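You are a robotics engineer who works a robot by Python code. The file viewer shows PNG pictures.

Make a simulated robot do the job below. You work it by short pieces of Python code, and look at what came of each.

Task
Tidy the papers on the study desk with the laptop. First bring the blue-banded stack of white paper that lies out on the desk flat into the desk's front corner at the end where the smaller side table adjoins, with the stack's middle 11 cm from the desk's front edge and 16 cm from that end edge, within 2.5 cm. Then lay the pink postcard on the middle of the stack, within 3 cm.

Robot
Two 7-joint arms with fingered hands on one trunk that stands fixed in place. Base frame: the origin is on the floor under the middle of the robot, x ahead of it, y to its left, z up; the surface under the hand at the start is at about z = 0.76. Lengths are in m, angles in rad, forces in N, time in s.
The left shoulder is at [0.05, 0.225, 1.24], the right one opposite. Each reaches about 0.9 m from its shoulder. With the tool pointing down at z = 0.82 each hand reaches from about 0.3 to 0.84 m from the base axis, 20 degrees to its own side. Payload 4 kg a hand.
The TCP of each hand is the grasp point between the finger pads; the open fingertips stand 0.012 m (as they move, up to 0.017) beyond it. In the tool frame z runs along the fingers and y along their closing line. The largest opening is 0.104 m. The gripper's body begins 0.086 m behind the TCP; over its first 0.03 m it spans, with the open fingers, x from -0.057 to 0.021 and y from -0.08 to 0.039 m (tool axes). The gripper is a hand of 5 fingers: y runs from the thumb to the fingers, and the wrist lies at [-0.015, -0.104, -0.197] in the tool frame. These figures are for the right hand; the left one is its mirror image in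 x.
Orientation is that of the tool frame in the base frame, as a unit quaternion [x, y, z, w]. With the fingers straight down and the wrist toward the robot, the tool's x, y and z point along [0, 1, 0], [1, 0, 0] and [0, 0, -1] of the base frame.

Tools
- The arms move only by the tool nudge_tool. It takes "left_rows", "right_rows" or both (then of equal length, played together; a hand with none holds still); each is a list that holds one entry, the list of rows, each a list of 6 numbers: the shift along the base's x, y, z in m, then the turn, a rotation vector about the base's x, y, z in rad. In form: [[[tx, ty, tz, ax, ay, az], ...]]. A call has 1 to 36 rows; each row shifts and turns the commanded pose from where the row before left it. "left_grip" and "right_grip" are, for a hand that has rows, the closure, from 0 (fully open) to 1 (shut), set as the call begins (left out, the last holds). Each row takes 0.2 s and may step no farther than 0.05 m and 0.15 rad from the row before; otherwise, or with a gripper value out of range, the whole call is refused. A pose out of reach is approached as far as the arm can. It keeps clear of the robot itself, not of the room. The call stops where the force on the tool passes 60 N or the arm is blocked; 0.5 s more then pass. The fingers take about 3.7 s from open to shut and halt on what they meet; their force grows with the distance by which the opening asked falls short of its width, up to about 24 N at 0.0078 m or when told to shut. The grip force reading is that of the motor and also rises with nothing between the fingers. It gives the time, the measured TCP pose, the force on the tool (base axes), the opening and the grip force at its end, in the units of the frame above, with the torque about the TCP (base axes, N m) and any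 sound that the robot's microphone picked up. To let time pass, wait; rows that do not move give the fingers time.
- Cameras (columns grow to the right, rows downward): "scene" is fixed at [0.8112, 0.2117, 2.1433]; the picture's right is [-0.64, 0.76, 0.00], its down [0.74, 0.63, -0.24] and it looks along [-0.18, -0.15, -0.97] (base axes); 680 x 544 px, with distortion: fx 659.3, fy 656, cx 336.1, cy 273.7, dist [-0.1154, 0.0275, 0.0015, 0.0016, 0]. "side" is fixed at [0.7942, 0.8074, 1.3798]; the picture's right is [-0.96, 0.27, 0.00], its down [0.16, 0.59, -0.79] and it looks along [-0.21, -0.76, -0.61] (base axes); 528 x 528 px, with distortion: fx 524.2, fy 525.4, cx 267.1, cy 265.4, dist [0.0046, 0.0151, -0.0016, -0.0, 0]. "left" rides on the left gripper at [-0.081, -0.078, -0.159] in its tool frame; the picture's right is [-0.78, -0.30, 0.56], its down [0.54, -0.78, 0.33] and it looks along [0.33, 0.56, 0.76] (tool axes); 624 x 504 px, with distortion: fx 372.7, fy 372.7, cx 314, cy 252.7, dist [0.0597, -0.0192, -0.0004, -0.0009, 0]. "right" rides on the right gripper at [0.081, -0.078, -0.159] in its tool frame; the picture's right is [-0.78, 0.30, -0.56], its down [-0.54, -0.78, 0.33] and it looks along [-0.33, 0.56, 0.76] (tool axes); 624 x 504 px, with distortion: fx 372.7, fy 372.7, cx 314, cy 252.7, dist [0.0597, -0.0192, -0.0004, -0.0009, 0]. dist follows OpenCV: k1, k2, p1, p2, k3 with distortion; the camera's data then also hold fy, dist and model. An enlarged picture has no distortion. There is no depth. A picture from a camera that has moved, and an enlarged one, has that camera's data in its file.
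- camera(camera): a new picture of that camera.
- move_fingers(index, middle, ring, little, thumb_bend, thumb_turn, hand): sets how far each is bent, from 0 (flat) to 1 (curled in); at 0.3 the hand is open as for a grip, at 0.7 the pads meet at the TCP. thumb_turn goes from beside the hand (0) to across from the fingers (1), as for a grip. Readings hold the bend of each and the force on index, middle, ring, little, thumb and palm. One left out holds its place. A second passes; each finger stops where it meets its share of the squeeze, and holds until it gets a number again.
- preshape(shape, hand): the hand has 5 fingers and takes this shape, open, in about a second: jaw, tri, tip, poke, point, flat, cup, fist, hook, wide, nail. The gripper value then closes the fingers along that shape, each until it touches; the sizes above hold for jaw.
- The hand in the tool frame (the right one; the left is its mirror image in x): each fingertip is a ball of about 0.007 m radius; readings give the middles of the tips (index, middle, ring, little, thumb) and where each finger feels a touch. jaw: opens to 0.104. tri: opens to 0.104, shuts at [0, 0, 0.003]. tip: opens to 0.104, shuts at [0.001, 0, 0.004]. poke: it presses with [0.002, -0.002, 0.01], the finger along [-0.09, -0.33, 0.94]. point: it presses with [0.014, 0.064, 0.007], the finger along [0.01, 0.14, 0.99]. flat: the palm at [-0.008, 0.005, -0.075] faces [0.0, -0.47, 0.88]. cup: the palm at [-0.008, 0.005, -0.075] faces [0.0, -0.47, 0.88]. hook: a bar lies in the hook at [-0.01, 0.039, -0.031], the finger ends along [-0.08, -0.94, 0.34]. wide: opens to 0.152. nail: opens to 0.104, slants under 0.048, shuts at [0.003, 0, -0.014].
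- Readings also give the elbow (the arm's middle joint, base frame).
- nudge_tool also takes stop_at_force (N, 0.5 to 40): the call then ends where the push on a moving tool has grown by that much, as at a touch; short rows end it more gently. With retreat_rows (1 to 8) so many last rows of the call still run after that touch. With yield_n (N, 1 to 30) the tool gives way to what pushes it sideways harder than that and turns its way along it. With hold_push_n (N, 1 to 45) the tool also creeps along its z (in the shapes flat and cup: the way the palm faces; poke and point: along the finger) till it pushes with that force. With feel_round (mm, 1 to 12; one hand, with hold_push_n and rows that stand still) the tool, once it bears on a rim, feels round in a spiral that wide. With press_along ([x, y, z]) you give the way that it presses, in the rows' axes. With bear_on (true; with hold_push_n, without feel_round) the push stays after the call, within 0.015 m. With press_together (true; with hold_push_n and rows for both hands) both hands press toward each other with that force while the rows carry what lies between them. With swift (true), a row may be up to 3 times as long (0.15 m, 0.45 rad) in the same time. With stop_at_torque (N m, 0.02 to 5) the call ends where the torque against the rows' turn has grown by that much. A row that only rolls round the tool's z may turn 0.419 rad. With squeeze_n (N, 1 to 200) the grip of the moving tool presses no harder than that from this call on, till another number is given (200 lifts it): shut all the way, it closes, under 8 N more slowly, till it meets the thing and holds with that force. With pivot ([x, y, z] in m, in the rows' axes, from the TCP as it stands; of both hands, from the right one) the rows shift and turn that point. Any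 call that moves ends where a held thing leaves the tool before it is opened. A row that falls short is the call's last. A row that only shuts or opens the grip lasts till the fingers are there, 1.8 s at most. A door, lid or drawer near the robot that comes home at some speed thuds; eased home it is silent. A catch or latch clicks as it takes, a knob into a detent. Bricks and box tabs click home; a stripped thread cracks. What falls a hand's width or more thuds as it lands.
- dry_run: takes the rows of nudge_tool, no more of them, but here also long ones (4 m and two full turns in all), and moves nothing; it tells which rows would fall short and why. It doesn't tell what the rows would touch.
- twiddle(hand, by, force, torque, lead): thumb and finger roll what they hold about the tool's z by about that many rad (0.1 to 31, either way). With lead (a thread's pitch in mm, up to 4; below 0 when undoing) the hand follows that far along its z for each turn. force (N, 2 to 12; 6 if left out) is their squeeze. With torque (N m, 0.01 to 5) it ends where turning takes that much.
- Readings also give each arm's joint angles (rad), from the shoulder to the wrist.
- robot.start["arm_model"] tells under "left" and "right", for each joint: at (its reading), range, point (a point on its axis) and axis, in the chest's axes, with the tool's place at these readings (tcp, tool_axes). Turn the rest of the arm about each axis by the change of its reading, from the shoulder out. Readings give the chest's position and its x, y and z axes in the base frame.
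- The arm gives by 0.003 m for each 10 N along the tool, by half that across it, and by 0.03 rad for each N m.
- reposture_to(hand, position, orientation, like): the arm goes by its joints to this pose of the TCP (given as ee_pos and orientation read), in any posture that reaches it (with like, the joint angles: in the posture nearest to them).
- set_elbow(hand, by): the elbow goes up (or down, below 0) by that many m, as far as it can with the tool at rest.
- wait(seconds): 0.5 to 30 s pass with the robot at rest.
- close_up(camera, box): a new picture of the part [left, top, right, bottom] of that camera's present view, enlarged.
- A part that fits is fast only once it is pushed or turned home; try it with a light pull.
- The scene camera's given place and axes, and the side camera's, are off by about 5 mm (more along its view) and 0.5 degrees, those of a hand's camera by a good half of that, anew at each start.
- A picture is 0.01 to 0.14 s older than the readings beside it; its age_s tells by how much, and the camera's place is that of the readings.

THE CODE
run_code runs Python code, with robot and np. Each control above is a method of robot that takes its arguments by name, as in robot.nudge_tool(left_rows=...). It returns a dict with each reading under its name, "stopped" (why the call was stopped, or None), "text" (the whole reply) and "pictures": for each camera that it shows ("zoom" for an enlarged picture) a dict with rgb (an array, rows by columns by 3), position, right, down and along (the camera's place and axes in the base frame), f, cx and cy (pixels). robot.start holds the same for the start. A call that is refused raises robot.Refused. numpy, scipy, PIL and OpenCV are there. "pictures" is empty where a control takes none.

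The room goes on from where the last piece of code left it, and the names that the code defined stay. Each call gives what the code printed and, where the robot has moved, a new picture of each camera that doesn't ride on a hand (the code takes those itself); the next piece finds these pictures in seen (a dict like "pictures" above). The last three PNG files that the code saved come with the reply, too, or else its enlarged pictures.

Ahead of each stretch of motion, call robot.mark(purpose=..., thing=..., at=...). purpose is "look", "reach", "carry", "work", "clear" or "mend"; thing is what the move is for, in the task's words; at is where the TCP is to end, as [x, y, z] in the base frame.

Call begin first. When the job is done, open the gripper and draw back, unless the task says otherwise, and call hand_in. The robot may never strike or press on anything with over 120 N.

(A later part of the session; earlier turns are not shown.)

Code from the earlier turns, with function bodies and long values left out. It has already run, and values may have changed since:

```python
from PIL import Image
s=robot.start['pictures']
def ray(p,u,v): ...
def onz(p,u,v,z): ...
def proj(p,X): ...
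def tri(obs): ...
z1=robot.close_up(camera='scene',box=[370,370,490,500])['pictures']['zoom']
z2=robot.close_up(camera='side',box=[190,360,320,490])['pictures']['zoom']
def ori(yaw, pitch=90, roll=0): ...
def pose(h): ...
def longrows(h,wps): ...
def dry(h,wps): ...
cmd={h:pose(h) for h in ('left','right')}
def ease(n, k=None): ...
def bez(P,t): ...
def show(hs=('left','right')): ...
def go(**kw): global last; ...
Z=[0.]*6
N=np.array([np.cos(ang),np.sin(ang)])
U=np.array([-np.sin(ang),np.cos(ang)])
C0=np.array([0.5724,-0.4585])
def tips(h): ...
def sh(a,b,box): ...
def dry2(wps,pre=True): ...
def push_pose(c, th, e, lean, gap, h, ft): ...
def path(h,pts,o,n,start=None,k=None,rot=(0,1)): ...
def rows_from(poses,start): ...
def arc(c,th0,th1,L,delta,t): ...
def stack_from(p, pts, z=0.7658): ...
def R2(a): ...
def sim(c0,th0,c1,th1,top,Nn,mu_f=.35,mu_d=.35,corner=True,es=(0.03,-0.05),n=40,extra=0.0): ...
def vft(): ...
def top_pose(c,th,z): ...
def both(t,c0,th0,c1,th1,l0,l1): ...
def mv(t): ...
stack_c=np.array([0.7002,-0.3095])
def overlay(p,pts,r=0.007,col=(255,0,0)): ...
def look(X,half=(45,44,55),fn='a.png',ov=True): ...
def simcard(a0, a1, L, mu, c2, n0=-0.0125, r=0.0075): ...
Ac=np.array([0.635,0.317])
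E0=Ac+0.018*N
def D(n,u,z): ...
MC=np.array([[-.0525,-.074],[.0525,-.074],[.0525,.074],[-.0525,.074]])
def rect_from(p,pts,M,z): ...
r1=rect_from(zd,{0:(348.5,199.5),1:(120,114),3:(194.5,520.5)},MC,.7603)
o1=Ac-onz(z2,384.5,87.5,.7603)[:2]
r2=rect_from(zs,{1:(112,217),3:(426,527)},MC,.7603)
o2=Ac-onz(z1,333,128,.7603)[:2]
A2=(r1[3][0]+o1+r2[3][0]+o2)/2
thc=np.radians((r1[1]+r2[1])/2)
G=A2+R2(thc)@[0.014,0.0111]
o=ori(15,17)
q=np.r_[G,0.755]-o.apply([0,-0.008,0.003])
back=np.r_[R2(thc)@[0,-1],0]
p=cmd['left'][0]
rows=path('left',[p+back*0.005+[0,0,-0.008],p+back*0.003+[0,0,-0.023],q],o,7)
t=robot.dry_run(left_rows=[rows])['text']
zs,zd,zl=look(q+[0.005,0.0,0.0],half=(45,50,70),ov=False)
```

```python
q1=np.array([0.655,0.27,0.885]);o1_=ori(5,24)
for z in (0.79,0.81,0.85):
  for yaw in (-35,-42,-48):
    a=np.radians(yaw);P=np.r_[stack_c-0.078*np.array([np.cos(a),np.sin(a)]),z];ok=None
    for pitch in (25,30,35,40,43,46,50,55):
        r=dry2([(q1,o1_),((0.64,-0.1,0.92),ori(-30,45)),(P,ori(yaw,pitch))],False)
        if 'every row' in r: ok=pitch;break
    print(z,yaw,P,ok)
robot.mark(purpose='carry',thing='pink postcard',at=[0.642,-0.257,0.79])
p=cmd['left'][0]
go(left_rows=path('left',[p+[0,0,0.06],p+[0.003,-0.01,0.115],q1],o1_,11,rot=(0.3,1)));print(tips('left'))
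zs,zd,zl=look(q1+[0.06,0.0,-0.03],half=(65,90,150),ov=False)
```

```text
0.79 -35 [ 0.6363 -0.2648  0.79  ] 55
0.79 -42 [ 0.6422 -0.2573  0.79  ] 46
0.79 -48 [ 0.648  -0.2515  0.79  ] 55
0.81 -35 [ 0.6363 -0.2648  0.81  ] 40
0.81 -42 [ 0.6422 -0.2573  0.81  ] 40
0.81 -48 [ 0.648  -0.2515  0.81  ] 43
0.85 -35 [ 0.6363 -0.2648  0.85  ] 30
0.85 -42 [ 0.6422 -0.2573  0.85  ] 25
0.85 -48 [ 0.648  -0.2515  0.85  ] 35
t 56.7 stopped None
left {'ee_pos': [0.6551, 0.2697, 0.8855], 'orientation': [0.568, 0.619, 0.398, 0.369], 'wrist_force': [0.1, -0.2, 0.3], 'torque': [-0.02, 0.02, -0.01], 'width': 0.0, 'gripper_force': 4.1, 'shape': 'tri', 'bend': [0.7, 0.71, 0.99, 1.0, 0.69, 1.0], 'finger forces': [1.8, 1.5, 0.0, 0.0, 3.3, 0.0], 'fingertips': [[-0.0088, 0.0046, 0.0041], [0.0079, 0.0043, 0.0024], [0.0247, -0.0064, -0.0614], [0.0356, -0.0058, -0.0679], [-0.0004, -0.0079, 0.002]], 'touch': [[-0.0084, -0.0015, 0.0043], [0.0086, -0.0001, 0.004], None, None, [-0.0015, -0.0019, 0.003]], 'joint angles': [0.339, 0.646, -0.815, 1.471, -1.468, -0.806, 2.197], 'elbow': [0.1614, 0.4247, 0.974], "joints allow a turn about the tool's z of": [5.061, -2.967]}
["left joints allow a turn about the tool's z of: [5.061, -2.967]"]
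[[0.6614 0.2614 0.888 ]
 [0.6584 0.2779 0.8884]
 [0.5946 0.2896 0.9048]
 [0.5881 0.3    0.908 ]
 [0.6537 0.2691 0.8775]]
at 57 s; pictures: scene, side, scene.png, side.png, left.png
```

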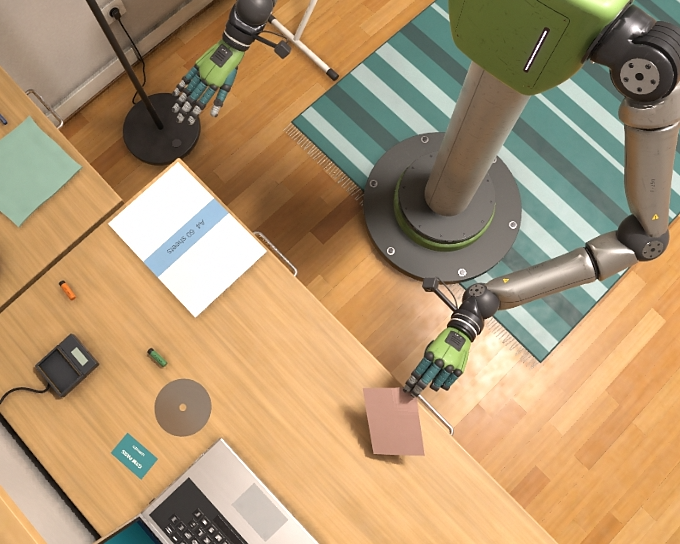

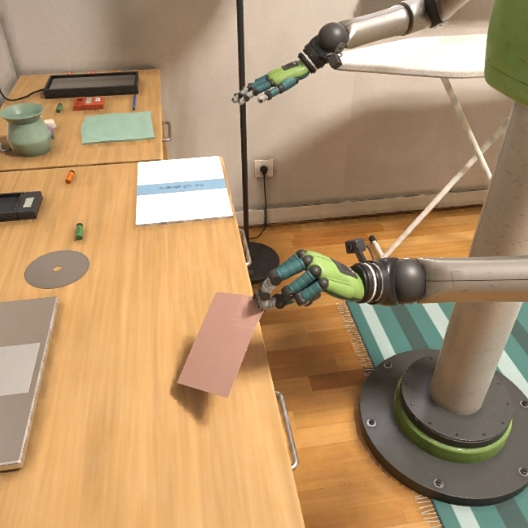

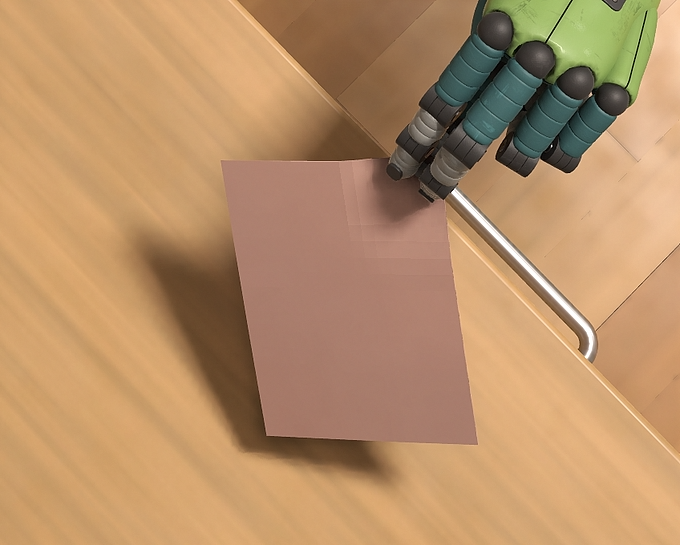

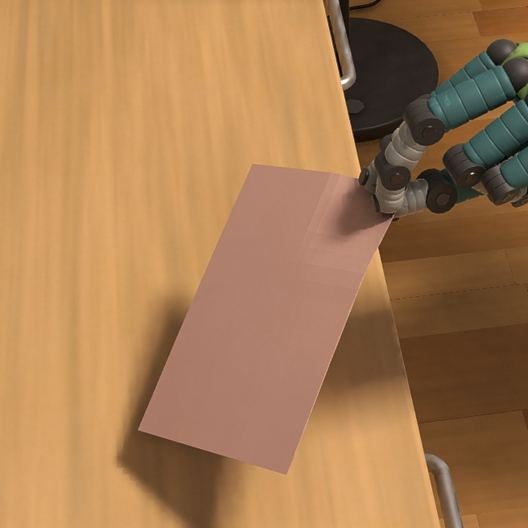

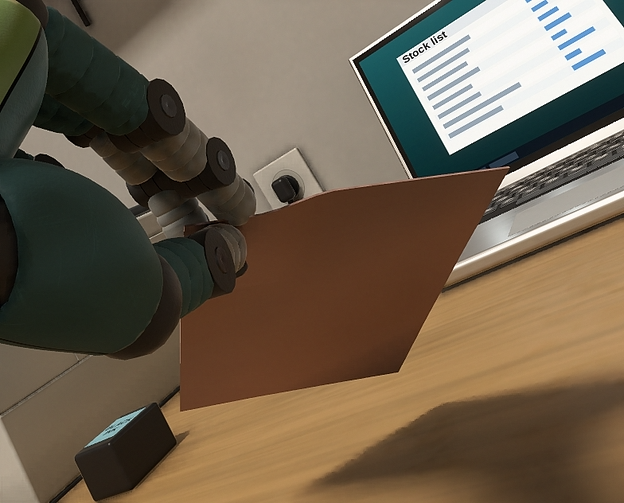

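```python
obs=[((221,160),(252,164.5),(509,167)),((267,435),(138,430.5),(399,372)),((477.5,444),(286.5,474),(181,410))]
p,r=pose('left');CT=[]
for a,b,c_ in obs:
    X,e=tri([(zs,*a),(zd,*b),(zl,*c_)]);CT.append(r.inv().apply(X-p));print(X,e,CT[-1])
CT=np.array(CT);print(np.linalg.norm(CT[0]-CT[1]),np.linalg.norm(CT[2]-CT[1]),np.degrees(np.arctan2(CT[1,1],CT[1,2])))
for yaw in (-38,-40,-42):
  for d in (0.074,0.08,0.086):
    out=[]
    for z in (0.785,0.79,0.795,0.80,0.81,0.83):
        a=np.radians(yaw);P=np.r_[stack_c-d*np.array([np.cos(a),np.sin(a)]),z];ok=None
        for pitch in range(24,58,2):
            if 'every row' in dry2([((0.64,-0.1,0.92),ori(-30,25)),(P+[0,0,0.1],ori(yaw,25)),(P,ori(yaw,pitch))],False): ok=pitch;break
        out.append(ok)
    print(yaw,d,out)
```

```text
[0.7095 0.1947 0.8531] [0.0023, 0.0024, 0.0009] [-0.0791 -0.0102  0.0572]
[0.7908 0.2951 0.7824] [0.003, 0.0029, 0.0006] [ 0.0145 -0.0375  0.1676]
[0.7304 0.3713 0.8217] [0.003, 0.0028, 0.0007] [ 0.0954 -0.0234  0.1021]
0.14729254260156796 0.10494839322489577 -12.613528238604655
-38 0.074 [None, 52, 48, 44, 40, 34]
-38 0.08 [48, 46, 42, 40, 36, 30]
-38 0.086 [42, 40, 40, 38, 34, 28]
-40 0.074 [52, 50, 46, 42, 38, 32]
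-40 0.08 [46, 44, 42, 40, 36, 30]
-40 0.086 [42, 40, 38, 36, 34, 28]
-42 0.074 [52, 48, 46, 42, 38, 32]
-42 0.08 [46, 42, 40, 38, 36, 30]
-42 0.086 [42, 40, 38, 36, 34, 28]
at 57 s; pictures: scene, side
```

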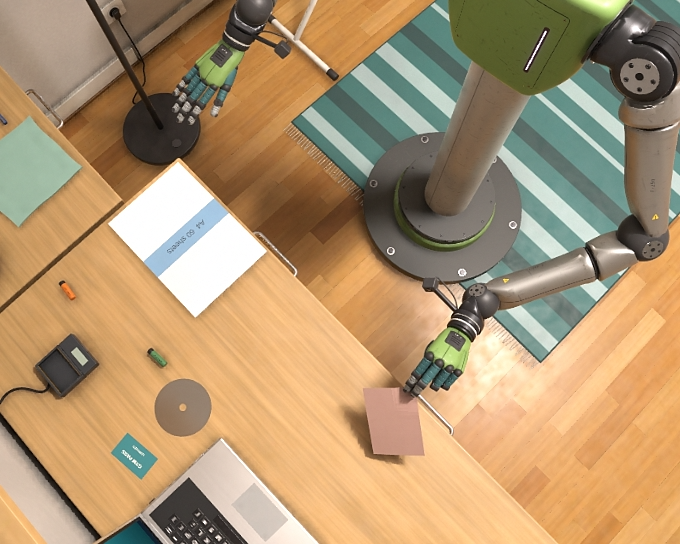

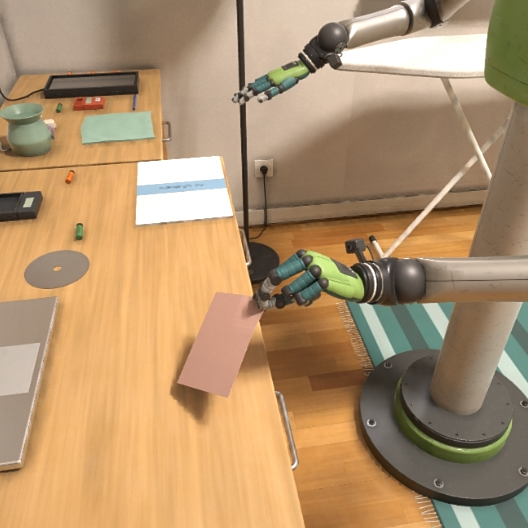

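```python
a=np.radians(-37);Pe=np.r_[stack_c-0.081*np.array([np.cos(a),np.sin(a)]),0.808];print(Pe)
p0,r0=cmd['left']
Ptop=np.r_[Pe[:2],0.868]
B=np.array([bez([p0,(0.66,0.05,0.905),(0.65,-0.20,0.905),np.r_[Pe[:2],0.915],Ptop],t) for t in np.linspace(0,1,300)]+[Ptop+(Pe-Ptop)*t for t in np.linspace(0,1,40)[1:]])
L=np.r_[0,np.cumsum(np.linalg.norm(np.diff(B,axis=0),axis=1))]
w=np.array([.25,.55,.85]+[1]*9+[.9,.75,.6,.45,.36,.3,.27,.25,.23,.2,.16,.1]);S=np.cumsum(w)/w.sum()*L[-1]
poses=[]
for s_ in S:
    P=np.array([np.interp(s_,L,B[:,i]) for i in range(3)])
    yaw=5-47*min(1,s_/(L[299]-0.015));pitch=24+np.interp(s_,[L[299]-0.02,L[299],L[-1]],[0,2,15])
    poses.append((P,ori(yaw,pitch)))
print(np.round([(P+o.apply(CT))[:,2].min() for P,o in poses],3))
rows=rows_from(poses,cmd['left']);print(np.abs(rows).max(0))
t=robot.dry_run(left_rows=[rows])['text'];print(t)
robot.mark(purpose='carry',thing='pink postcard',at=list(map(float,Pe)))
if 'every row' in t:
    go(left_rows=rows);print(tips('left'))
    zs,zd,zl=look(np.r_[stack_c,0.78],half=(90,60,170),ov=False)
```

```text
[ 0.6355 -0.2608  0.808 ]
[0.784 0.786 0.788 0.791 0.793 0.795 0.797 0.799 0.8   0.801 0.801 0.801
 0.8   0.797 0.791 0.779 0.761 0.743 0.727 0.713 0.7   0.688 0.679 0.673]
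[0.0028 0.0399 0.0138 0.0298 0.0331 0.0615]
every row is in reach
left fingertips at the last pose, as now bent (base frame): [[0.633, -0.271, 0.809], [0.645, -0.258, 0.81], [0.613, -0.207, 0.843], [0.617, -0.196, 0.847], [0.633, -0.258, 0.8]]
t 62.0 stopped None
left {'ee_pos': [0.6347, -0.2595, 0.8076], 'orientation': [0.824, 0.366, 0.179, 0.393], 'wrist_force': [0.5, 1.4, 0.8], 'torque': [-0.01, 0.02, -0.01], 'width': 0.0, 'gripper_force': 3.8, 'shape': 'tri', 'bend': [0.7, 0.71, 0.99, 1.0, 0.69, 1.0], 'finger forces': [2.2, 1.5, 0.1, 0.0, 3.7, 0.0], 'fingertips': [[-0.0088, 0.0046, 0.0041], [0.0079, 0.0043, 0.0024], [0.0247, -0.0064, -0.0614], [0.0356, -0.0058, -0.0679], [-0.0004, -0.0079, 0.002]], 'touch': [[-0.0085, -0.0001, 0.0055], [0.0088, -0.0016, 0.0044], None, None, [-0.0005, -0.0017, 0.0022]], 'joint angles': [0.833, -0.264, -1.559, 0.515, -1.733, -0.497, 2.772], 'elbow': [0.2965, 0.1146, 1.0156], "joints allow a turn about the tool's z of": [0.349, 0.0]}
["left joints allow a turn about the tool's z of: [0.349, 0.0]"]
[[ 0.6333 -0.2701  0.8085]
 [ 0.6434 -0.2567  0.8095]
 [ 0.6124 -0.2067  0.8413]
 [ 0.6162 -0.1955  0.8459]
 [ 0.6319 -0.2575  0.8002]]
at 62 s; pictures: scene, side, scene.png, side.png, left.png
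```

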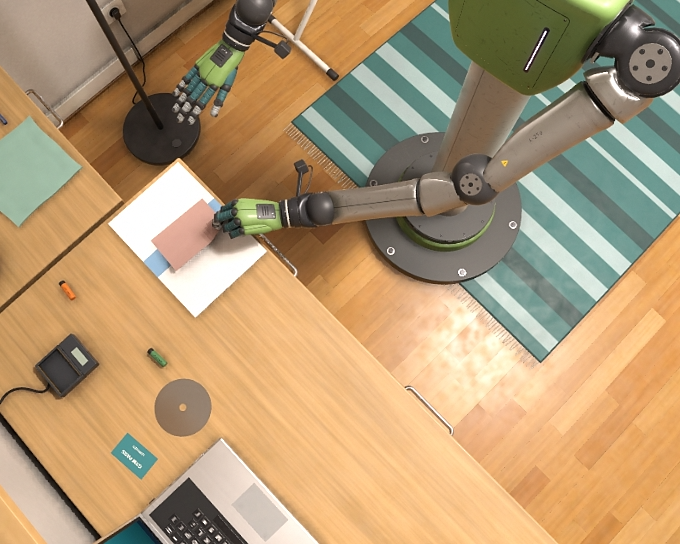

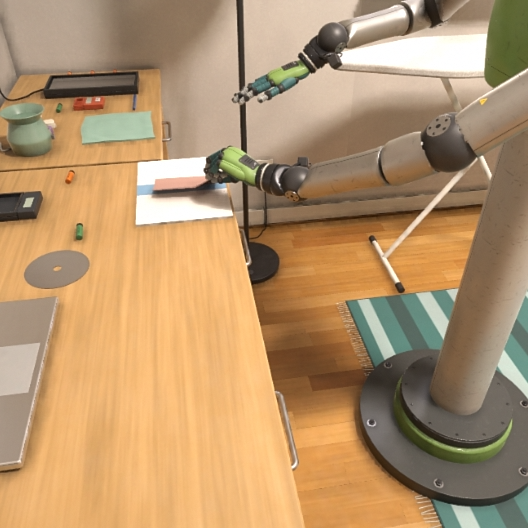

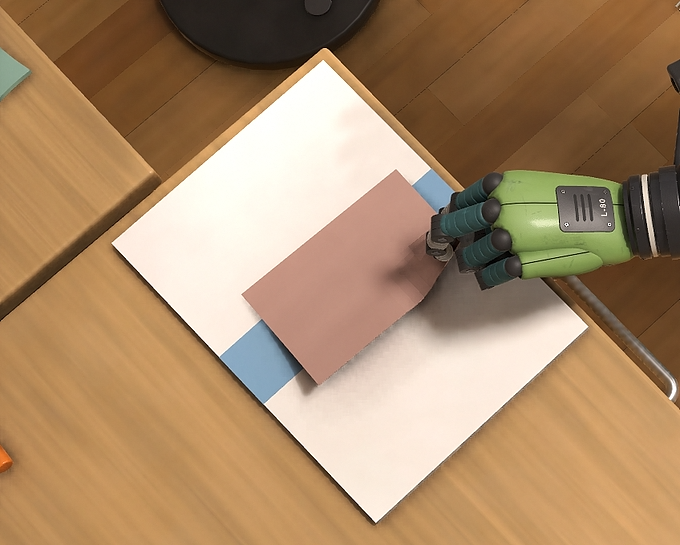

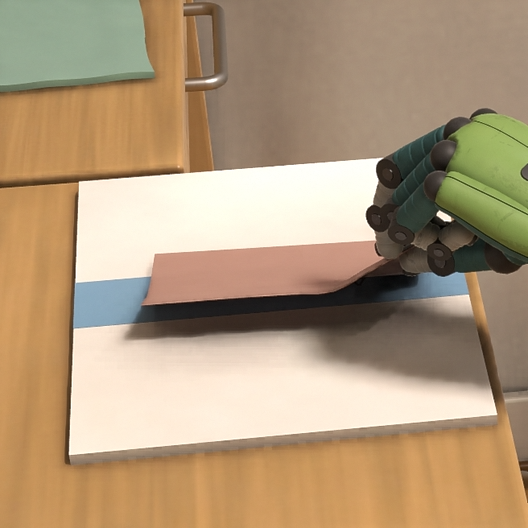

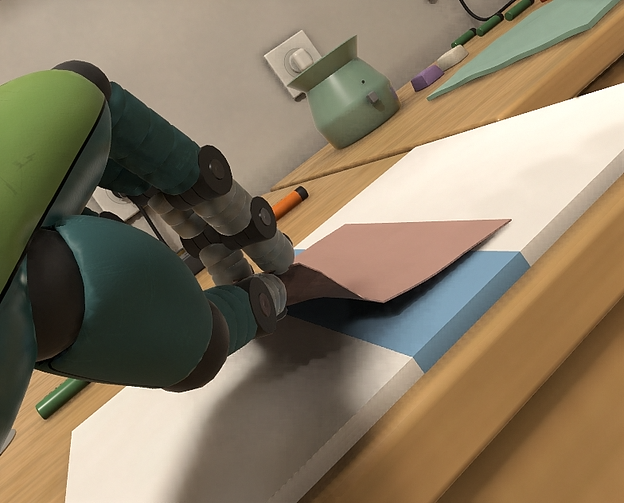

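```python
p=cmd['left'][0];hb=-np.array([np.cos(np.radians(-42)),np.sin(np.radians(-42)),0])
q=p+hb*0.024;q[2]=0.798
rows=[Z]+path('left',[np.r_[p[:2],0.797],np.r_[(p+hb*0.006)[:2],0.797],q],ori(-42,45),9,rot=(0,0.4))
t=robot.dry_run(left_rows=[rows])['text'];print(t)
robot.mark(purpose='clear',thing='pink postcard',at=list(map(float,q)))
if 'every row' in t:
    go(left_rows=rows,left_grip=0.78);print(tips('left'))
    zs,zd,zl=look(np.r_[stack_c,0.78],half=(90,60,170),ov=False)
```

```text
every row is in reach
left fingertips at the last pose, as now bent (base frame): [[0.616, -0.255, 0.799], [0.627, -0.242, 0.8], [0.598, -0.194, 0.838], [0.603, -0.182, 0.843], [0.615, -0.242, 0.791]]
t 65.5 stopped None
left {'ee_pos': [0.6167, -0.2426, 0.7986], 'orientation': [0.843, 0.377, 0.155, 0.35], 'wrist_force': [-0.1, -0.3, 1.0], 'torque': [0.0, -0.01, -0.03], 'width': 0.0238, 'gripper_force': 0.1, 'shape': 'tri', 'bend': [0.62, 0.61, 0.95, 0.96, 0.61, 1.0], 'finger forces': [0.0, 0.1, 0.1, 0.1, 0.0, 0.0], 'fingertips': [[-0.0085, 0.0178, 0.004], [0.0074, 0.018, 0.0044], [0.0251, -0.007, -0.0557], [0.0371, -0.0078, -0.0619], [0.0007, -0.0192, 0.0036]], 'joint angles': [0.812, -0.134, -1.508, 0.778, -1.361, -0.387, 2.339], 'elbow': [0.3019, 0.1572, 1.0041], "joints allow a turn about the tool's z of": [0.524, -0.524]}
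["left joints allow a turn about the tool's z of: [0.524, -0.524]"]
[[ 0.6225 -0.2592  0.8084]
 [ 0.6334 -0.2476  0.8082]
 [ 0.6005 -0.1942  0.8329]
 [ 0.6048 -0.182   0.8367]
 [ 0.6089 -0.2348  0.7825]]
at 65 s; pictures: scene, side, scene.png, side.png, left.png
```

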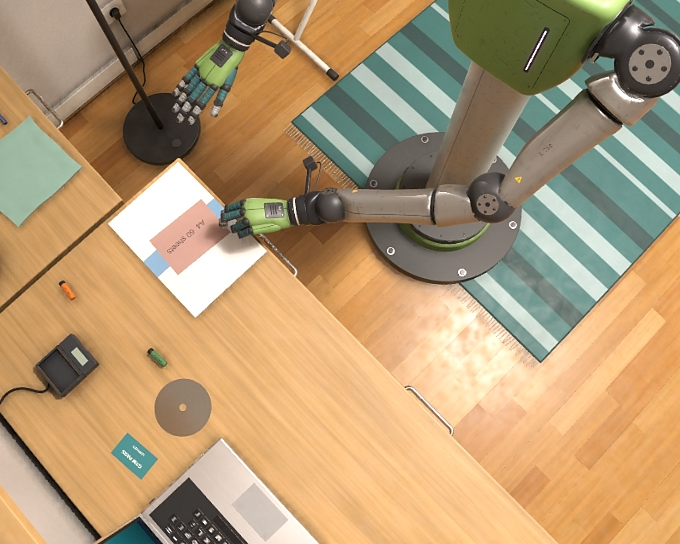

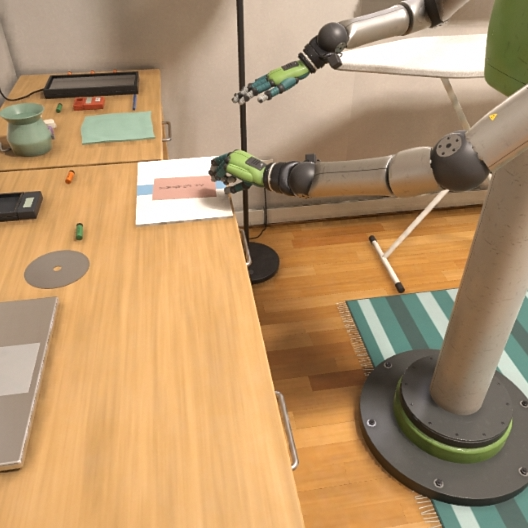

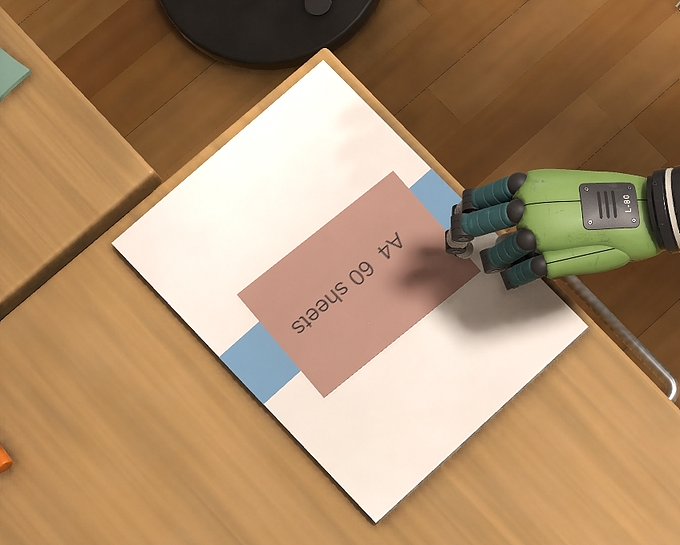

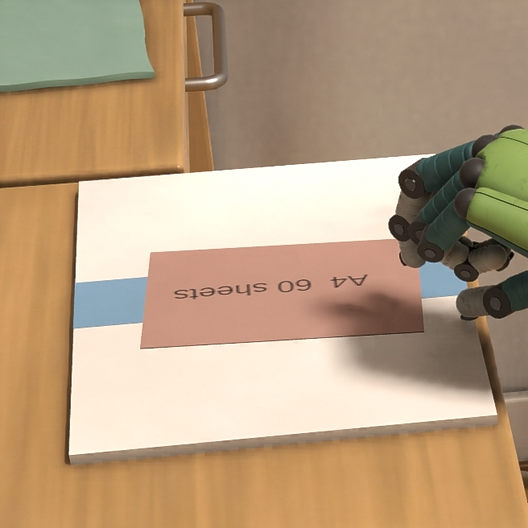

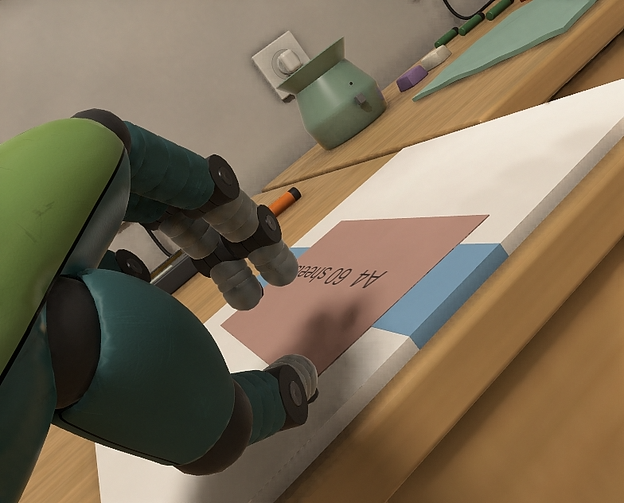

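```python
p=cmd['left'][0];q=np.array([0.55,-0.04,0.92])
robot.mark(purpose='clear',thing='pink postcard',at=list(map(float,q)))
rows=path('left',[p+[-0.025,0.03,0.08],q],ori(-25,58),9)
t=robot.dry_run(left_rows=[rows])['text'];print(t)
if 'every row' in t: go(left_rows=rows,left_grip=0.0)
zs0,zd0=zs,zd
zs,zd,zl=look(np.r_[stack_c,0.78],half=(90,60,170),ov=False)
c,th,e,W=stack_from(zs,{0:(323,59),1:(111,243),2:(376,522),3:(588,326)});print('stack',c,th,e,'front',(c-C0)@N,'end',(c-C0)@U)
cc=rect_from(zs,{0:(480,273),1:(393,171),2:(237,294),3:(324,398)},MC,.7666);print('card',cc[:3],np.linalg.norm(cc[0]-c))
now=robot.camera(camera='scene')['pictures']['scene']['rgb']
Image.fromarray(np.hstack([s['scene']['rgb'],now])).save('left.png')
```

```text
every row is in reach
left fingertips at the last pose, as now bent (base frame): [[0.563, -0.057, 0.926], [0.57, -0.042, 0.926], [0.529, -0.004, 0.964], [0.531, 0.009, 0.968], [0.537, -0.035, 0.907]]
t 67.7 stopped None
left {'ee_pos': [0.5514, -0.0412, 0.9217], 'orientation': [0.812, 0.516, 0.149, 0.229], 'wrist_force': [0.0, 0.0, -0.5], 'torque': [0.01, 0.01, -0.03], 'width': 0.0981, 'gripper_force': 0.1, 'shape': 'tri', 'bend': [0.3, 0.3, 0.95, 0.96, 0.34, 0.97], 'finger forces': [0.0, 0.0, 0.0, 0.0, 0.0, 0.0], 'fingertips': [[-0.0091, 0.0598, 0.0027], [0.0077, 0.0598, 0.0037], [0.0251, -0.007, -0.0557], [0.0371, -0.0078, -0.0619], [0.0003, -0.0598, 0.0008]], 'joint angles': [1.007, 0.501, -1.557, 1.904, -0.161, -0.998, 1.415], 'elbow': [0.3189, 0.3781, 1.0728], "joints allow a turn about the tool's z of": [3.84, -1.92]}
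["left joints allow a turn about the tool's z of: [3.84, -1.92]"]
stack [ 0.7021 -0.3115] -5.301459215213743 0.0003308555415005854 front 0.11354859800617269 end 0.15976277653999324
card (array([ 0.6968, -0.3058]), np.float64(-98.96451685371882), np.float64(0.0010075321815590232)) 0.007868522046685611
at 68 s; pictures: scene, side, scene.png, side.png, left.png
```

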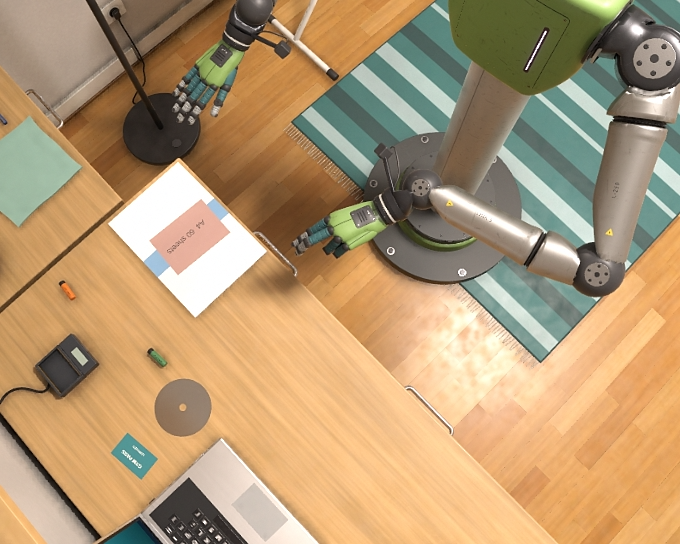

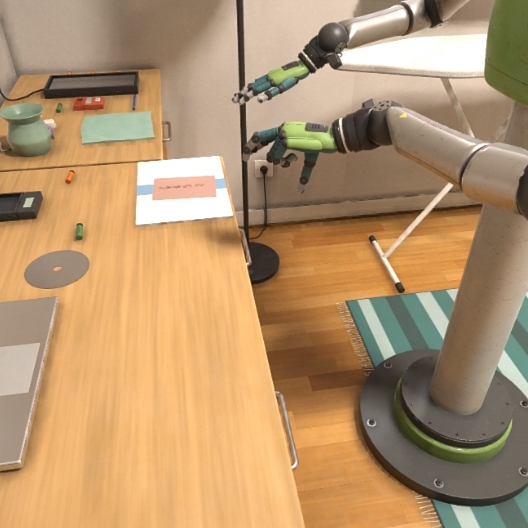

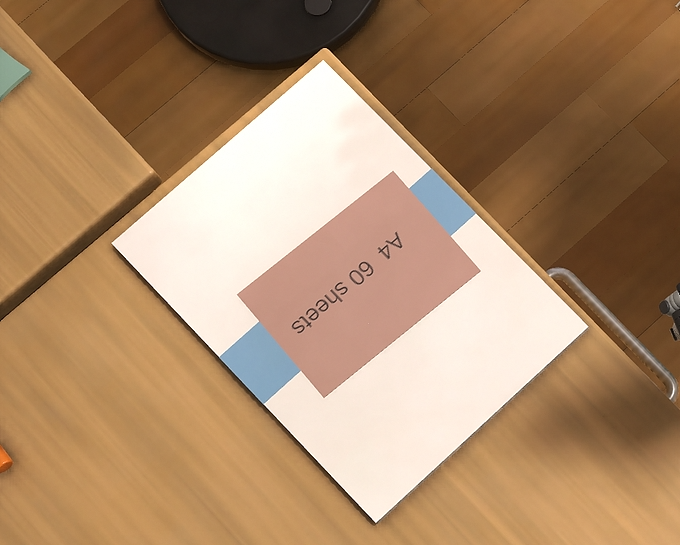

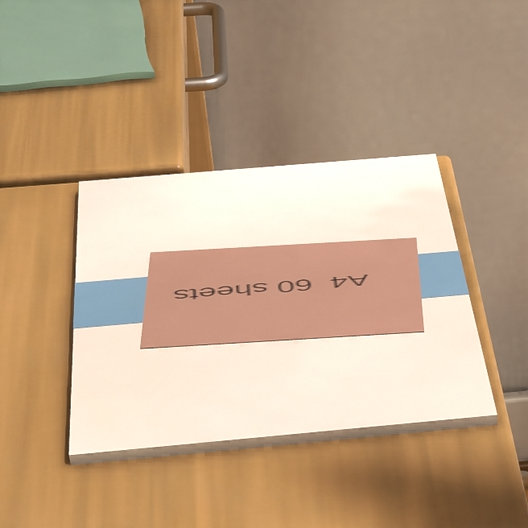

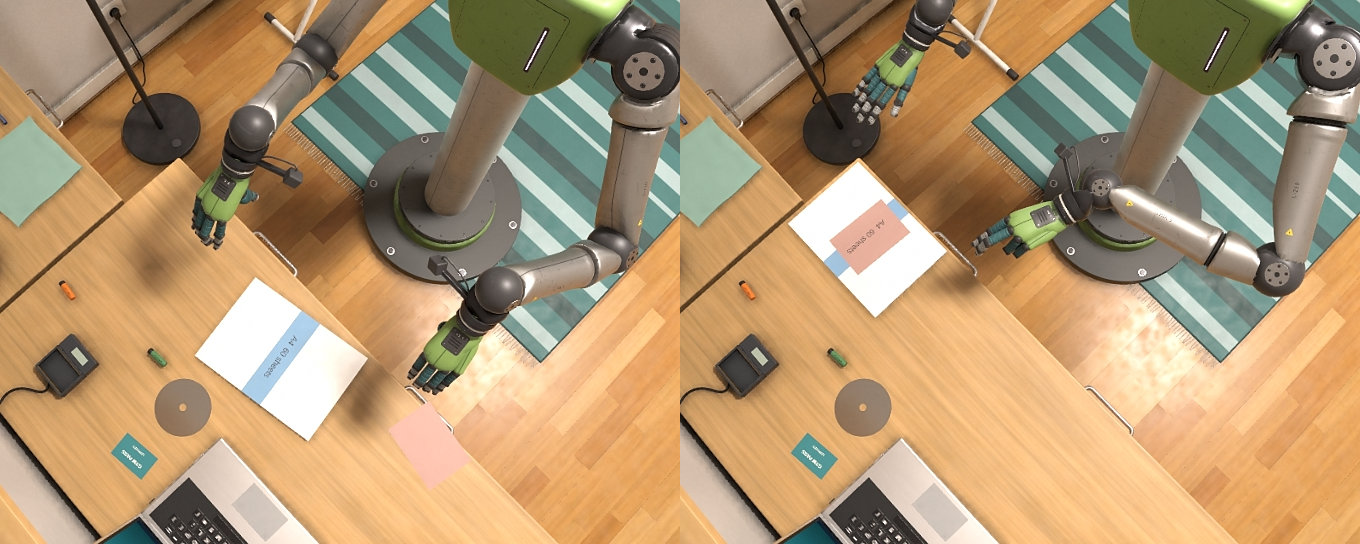

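Request:
hand_in()

```text
Handed in.
```

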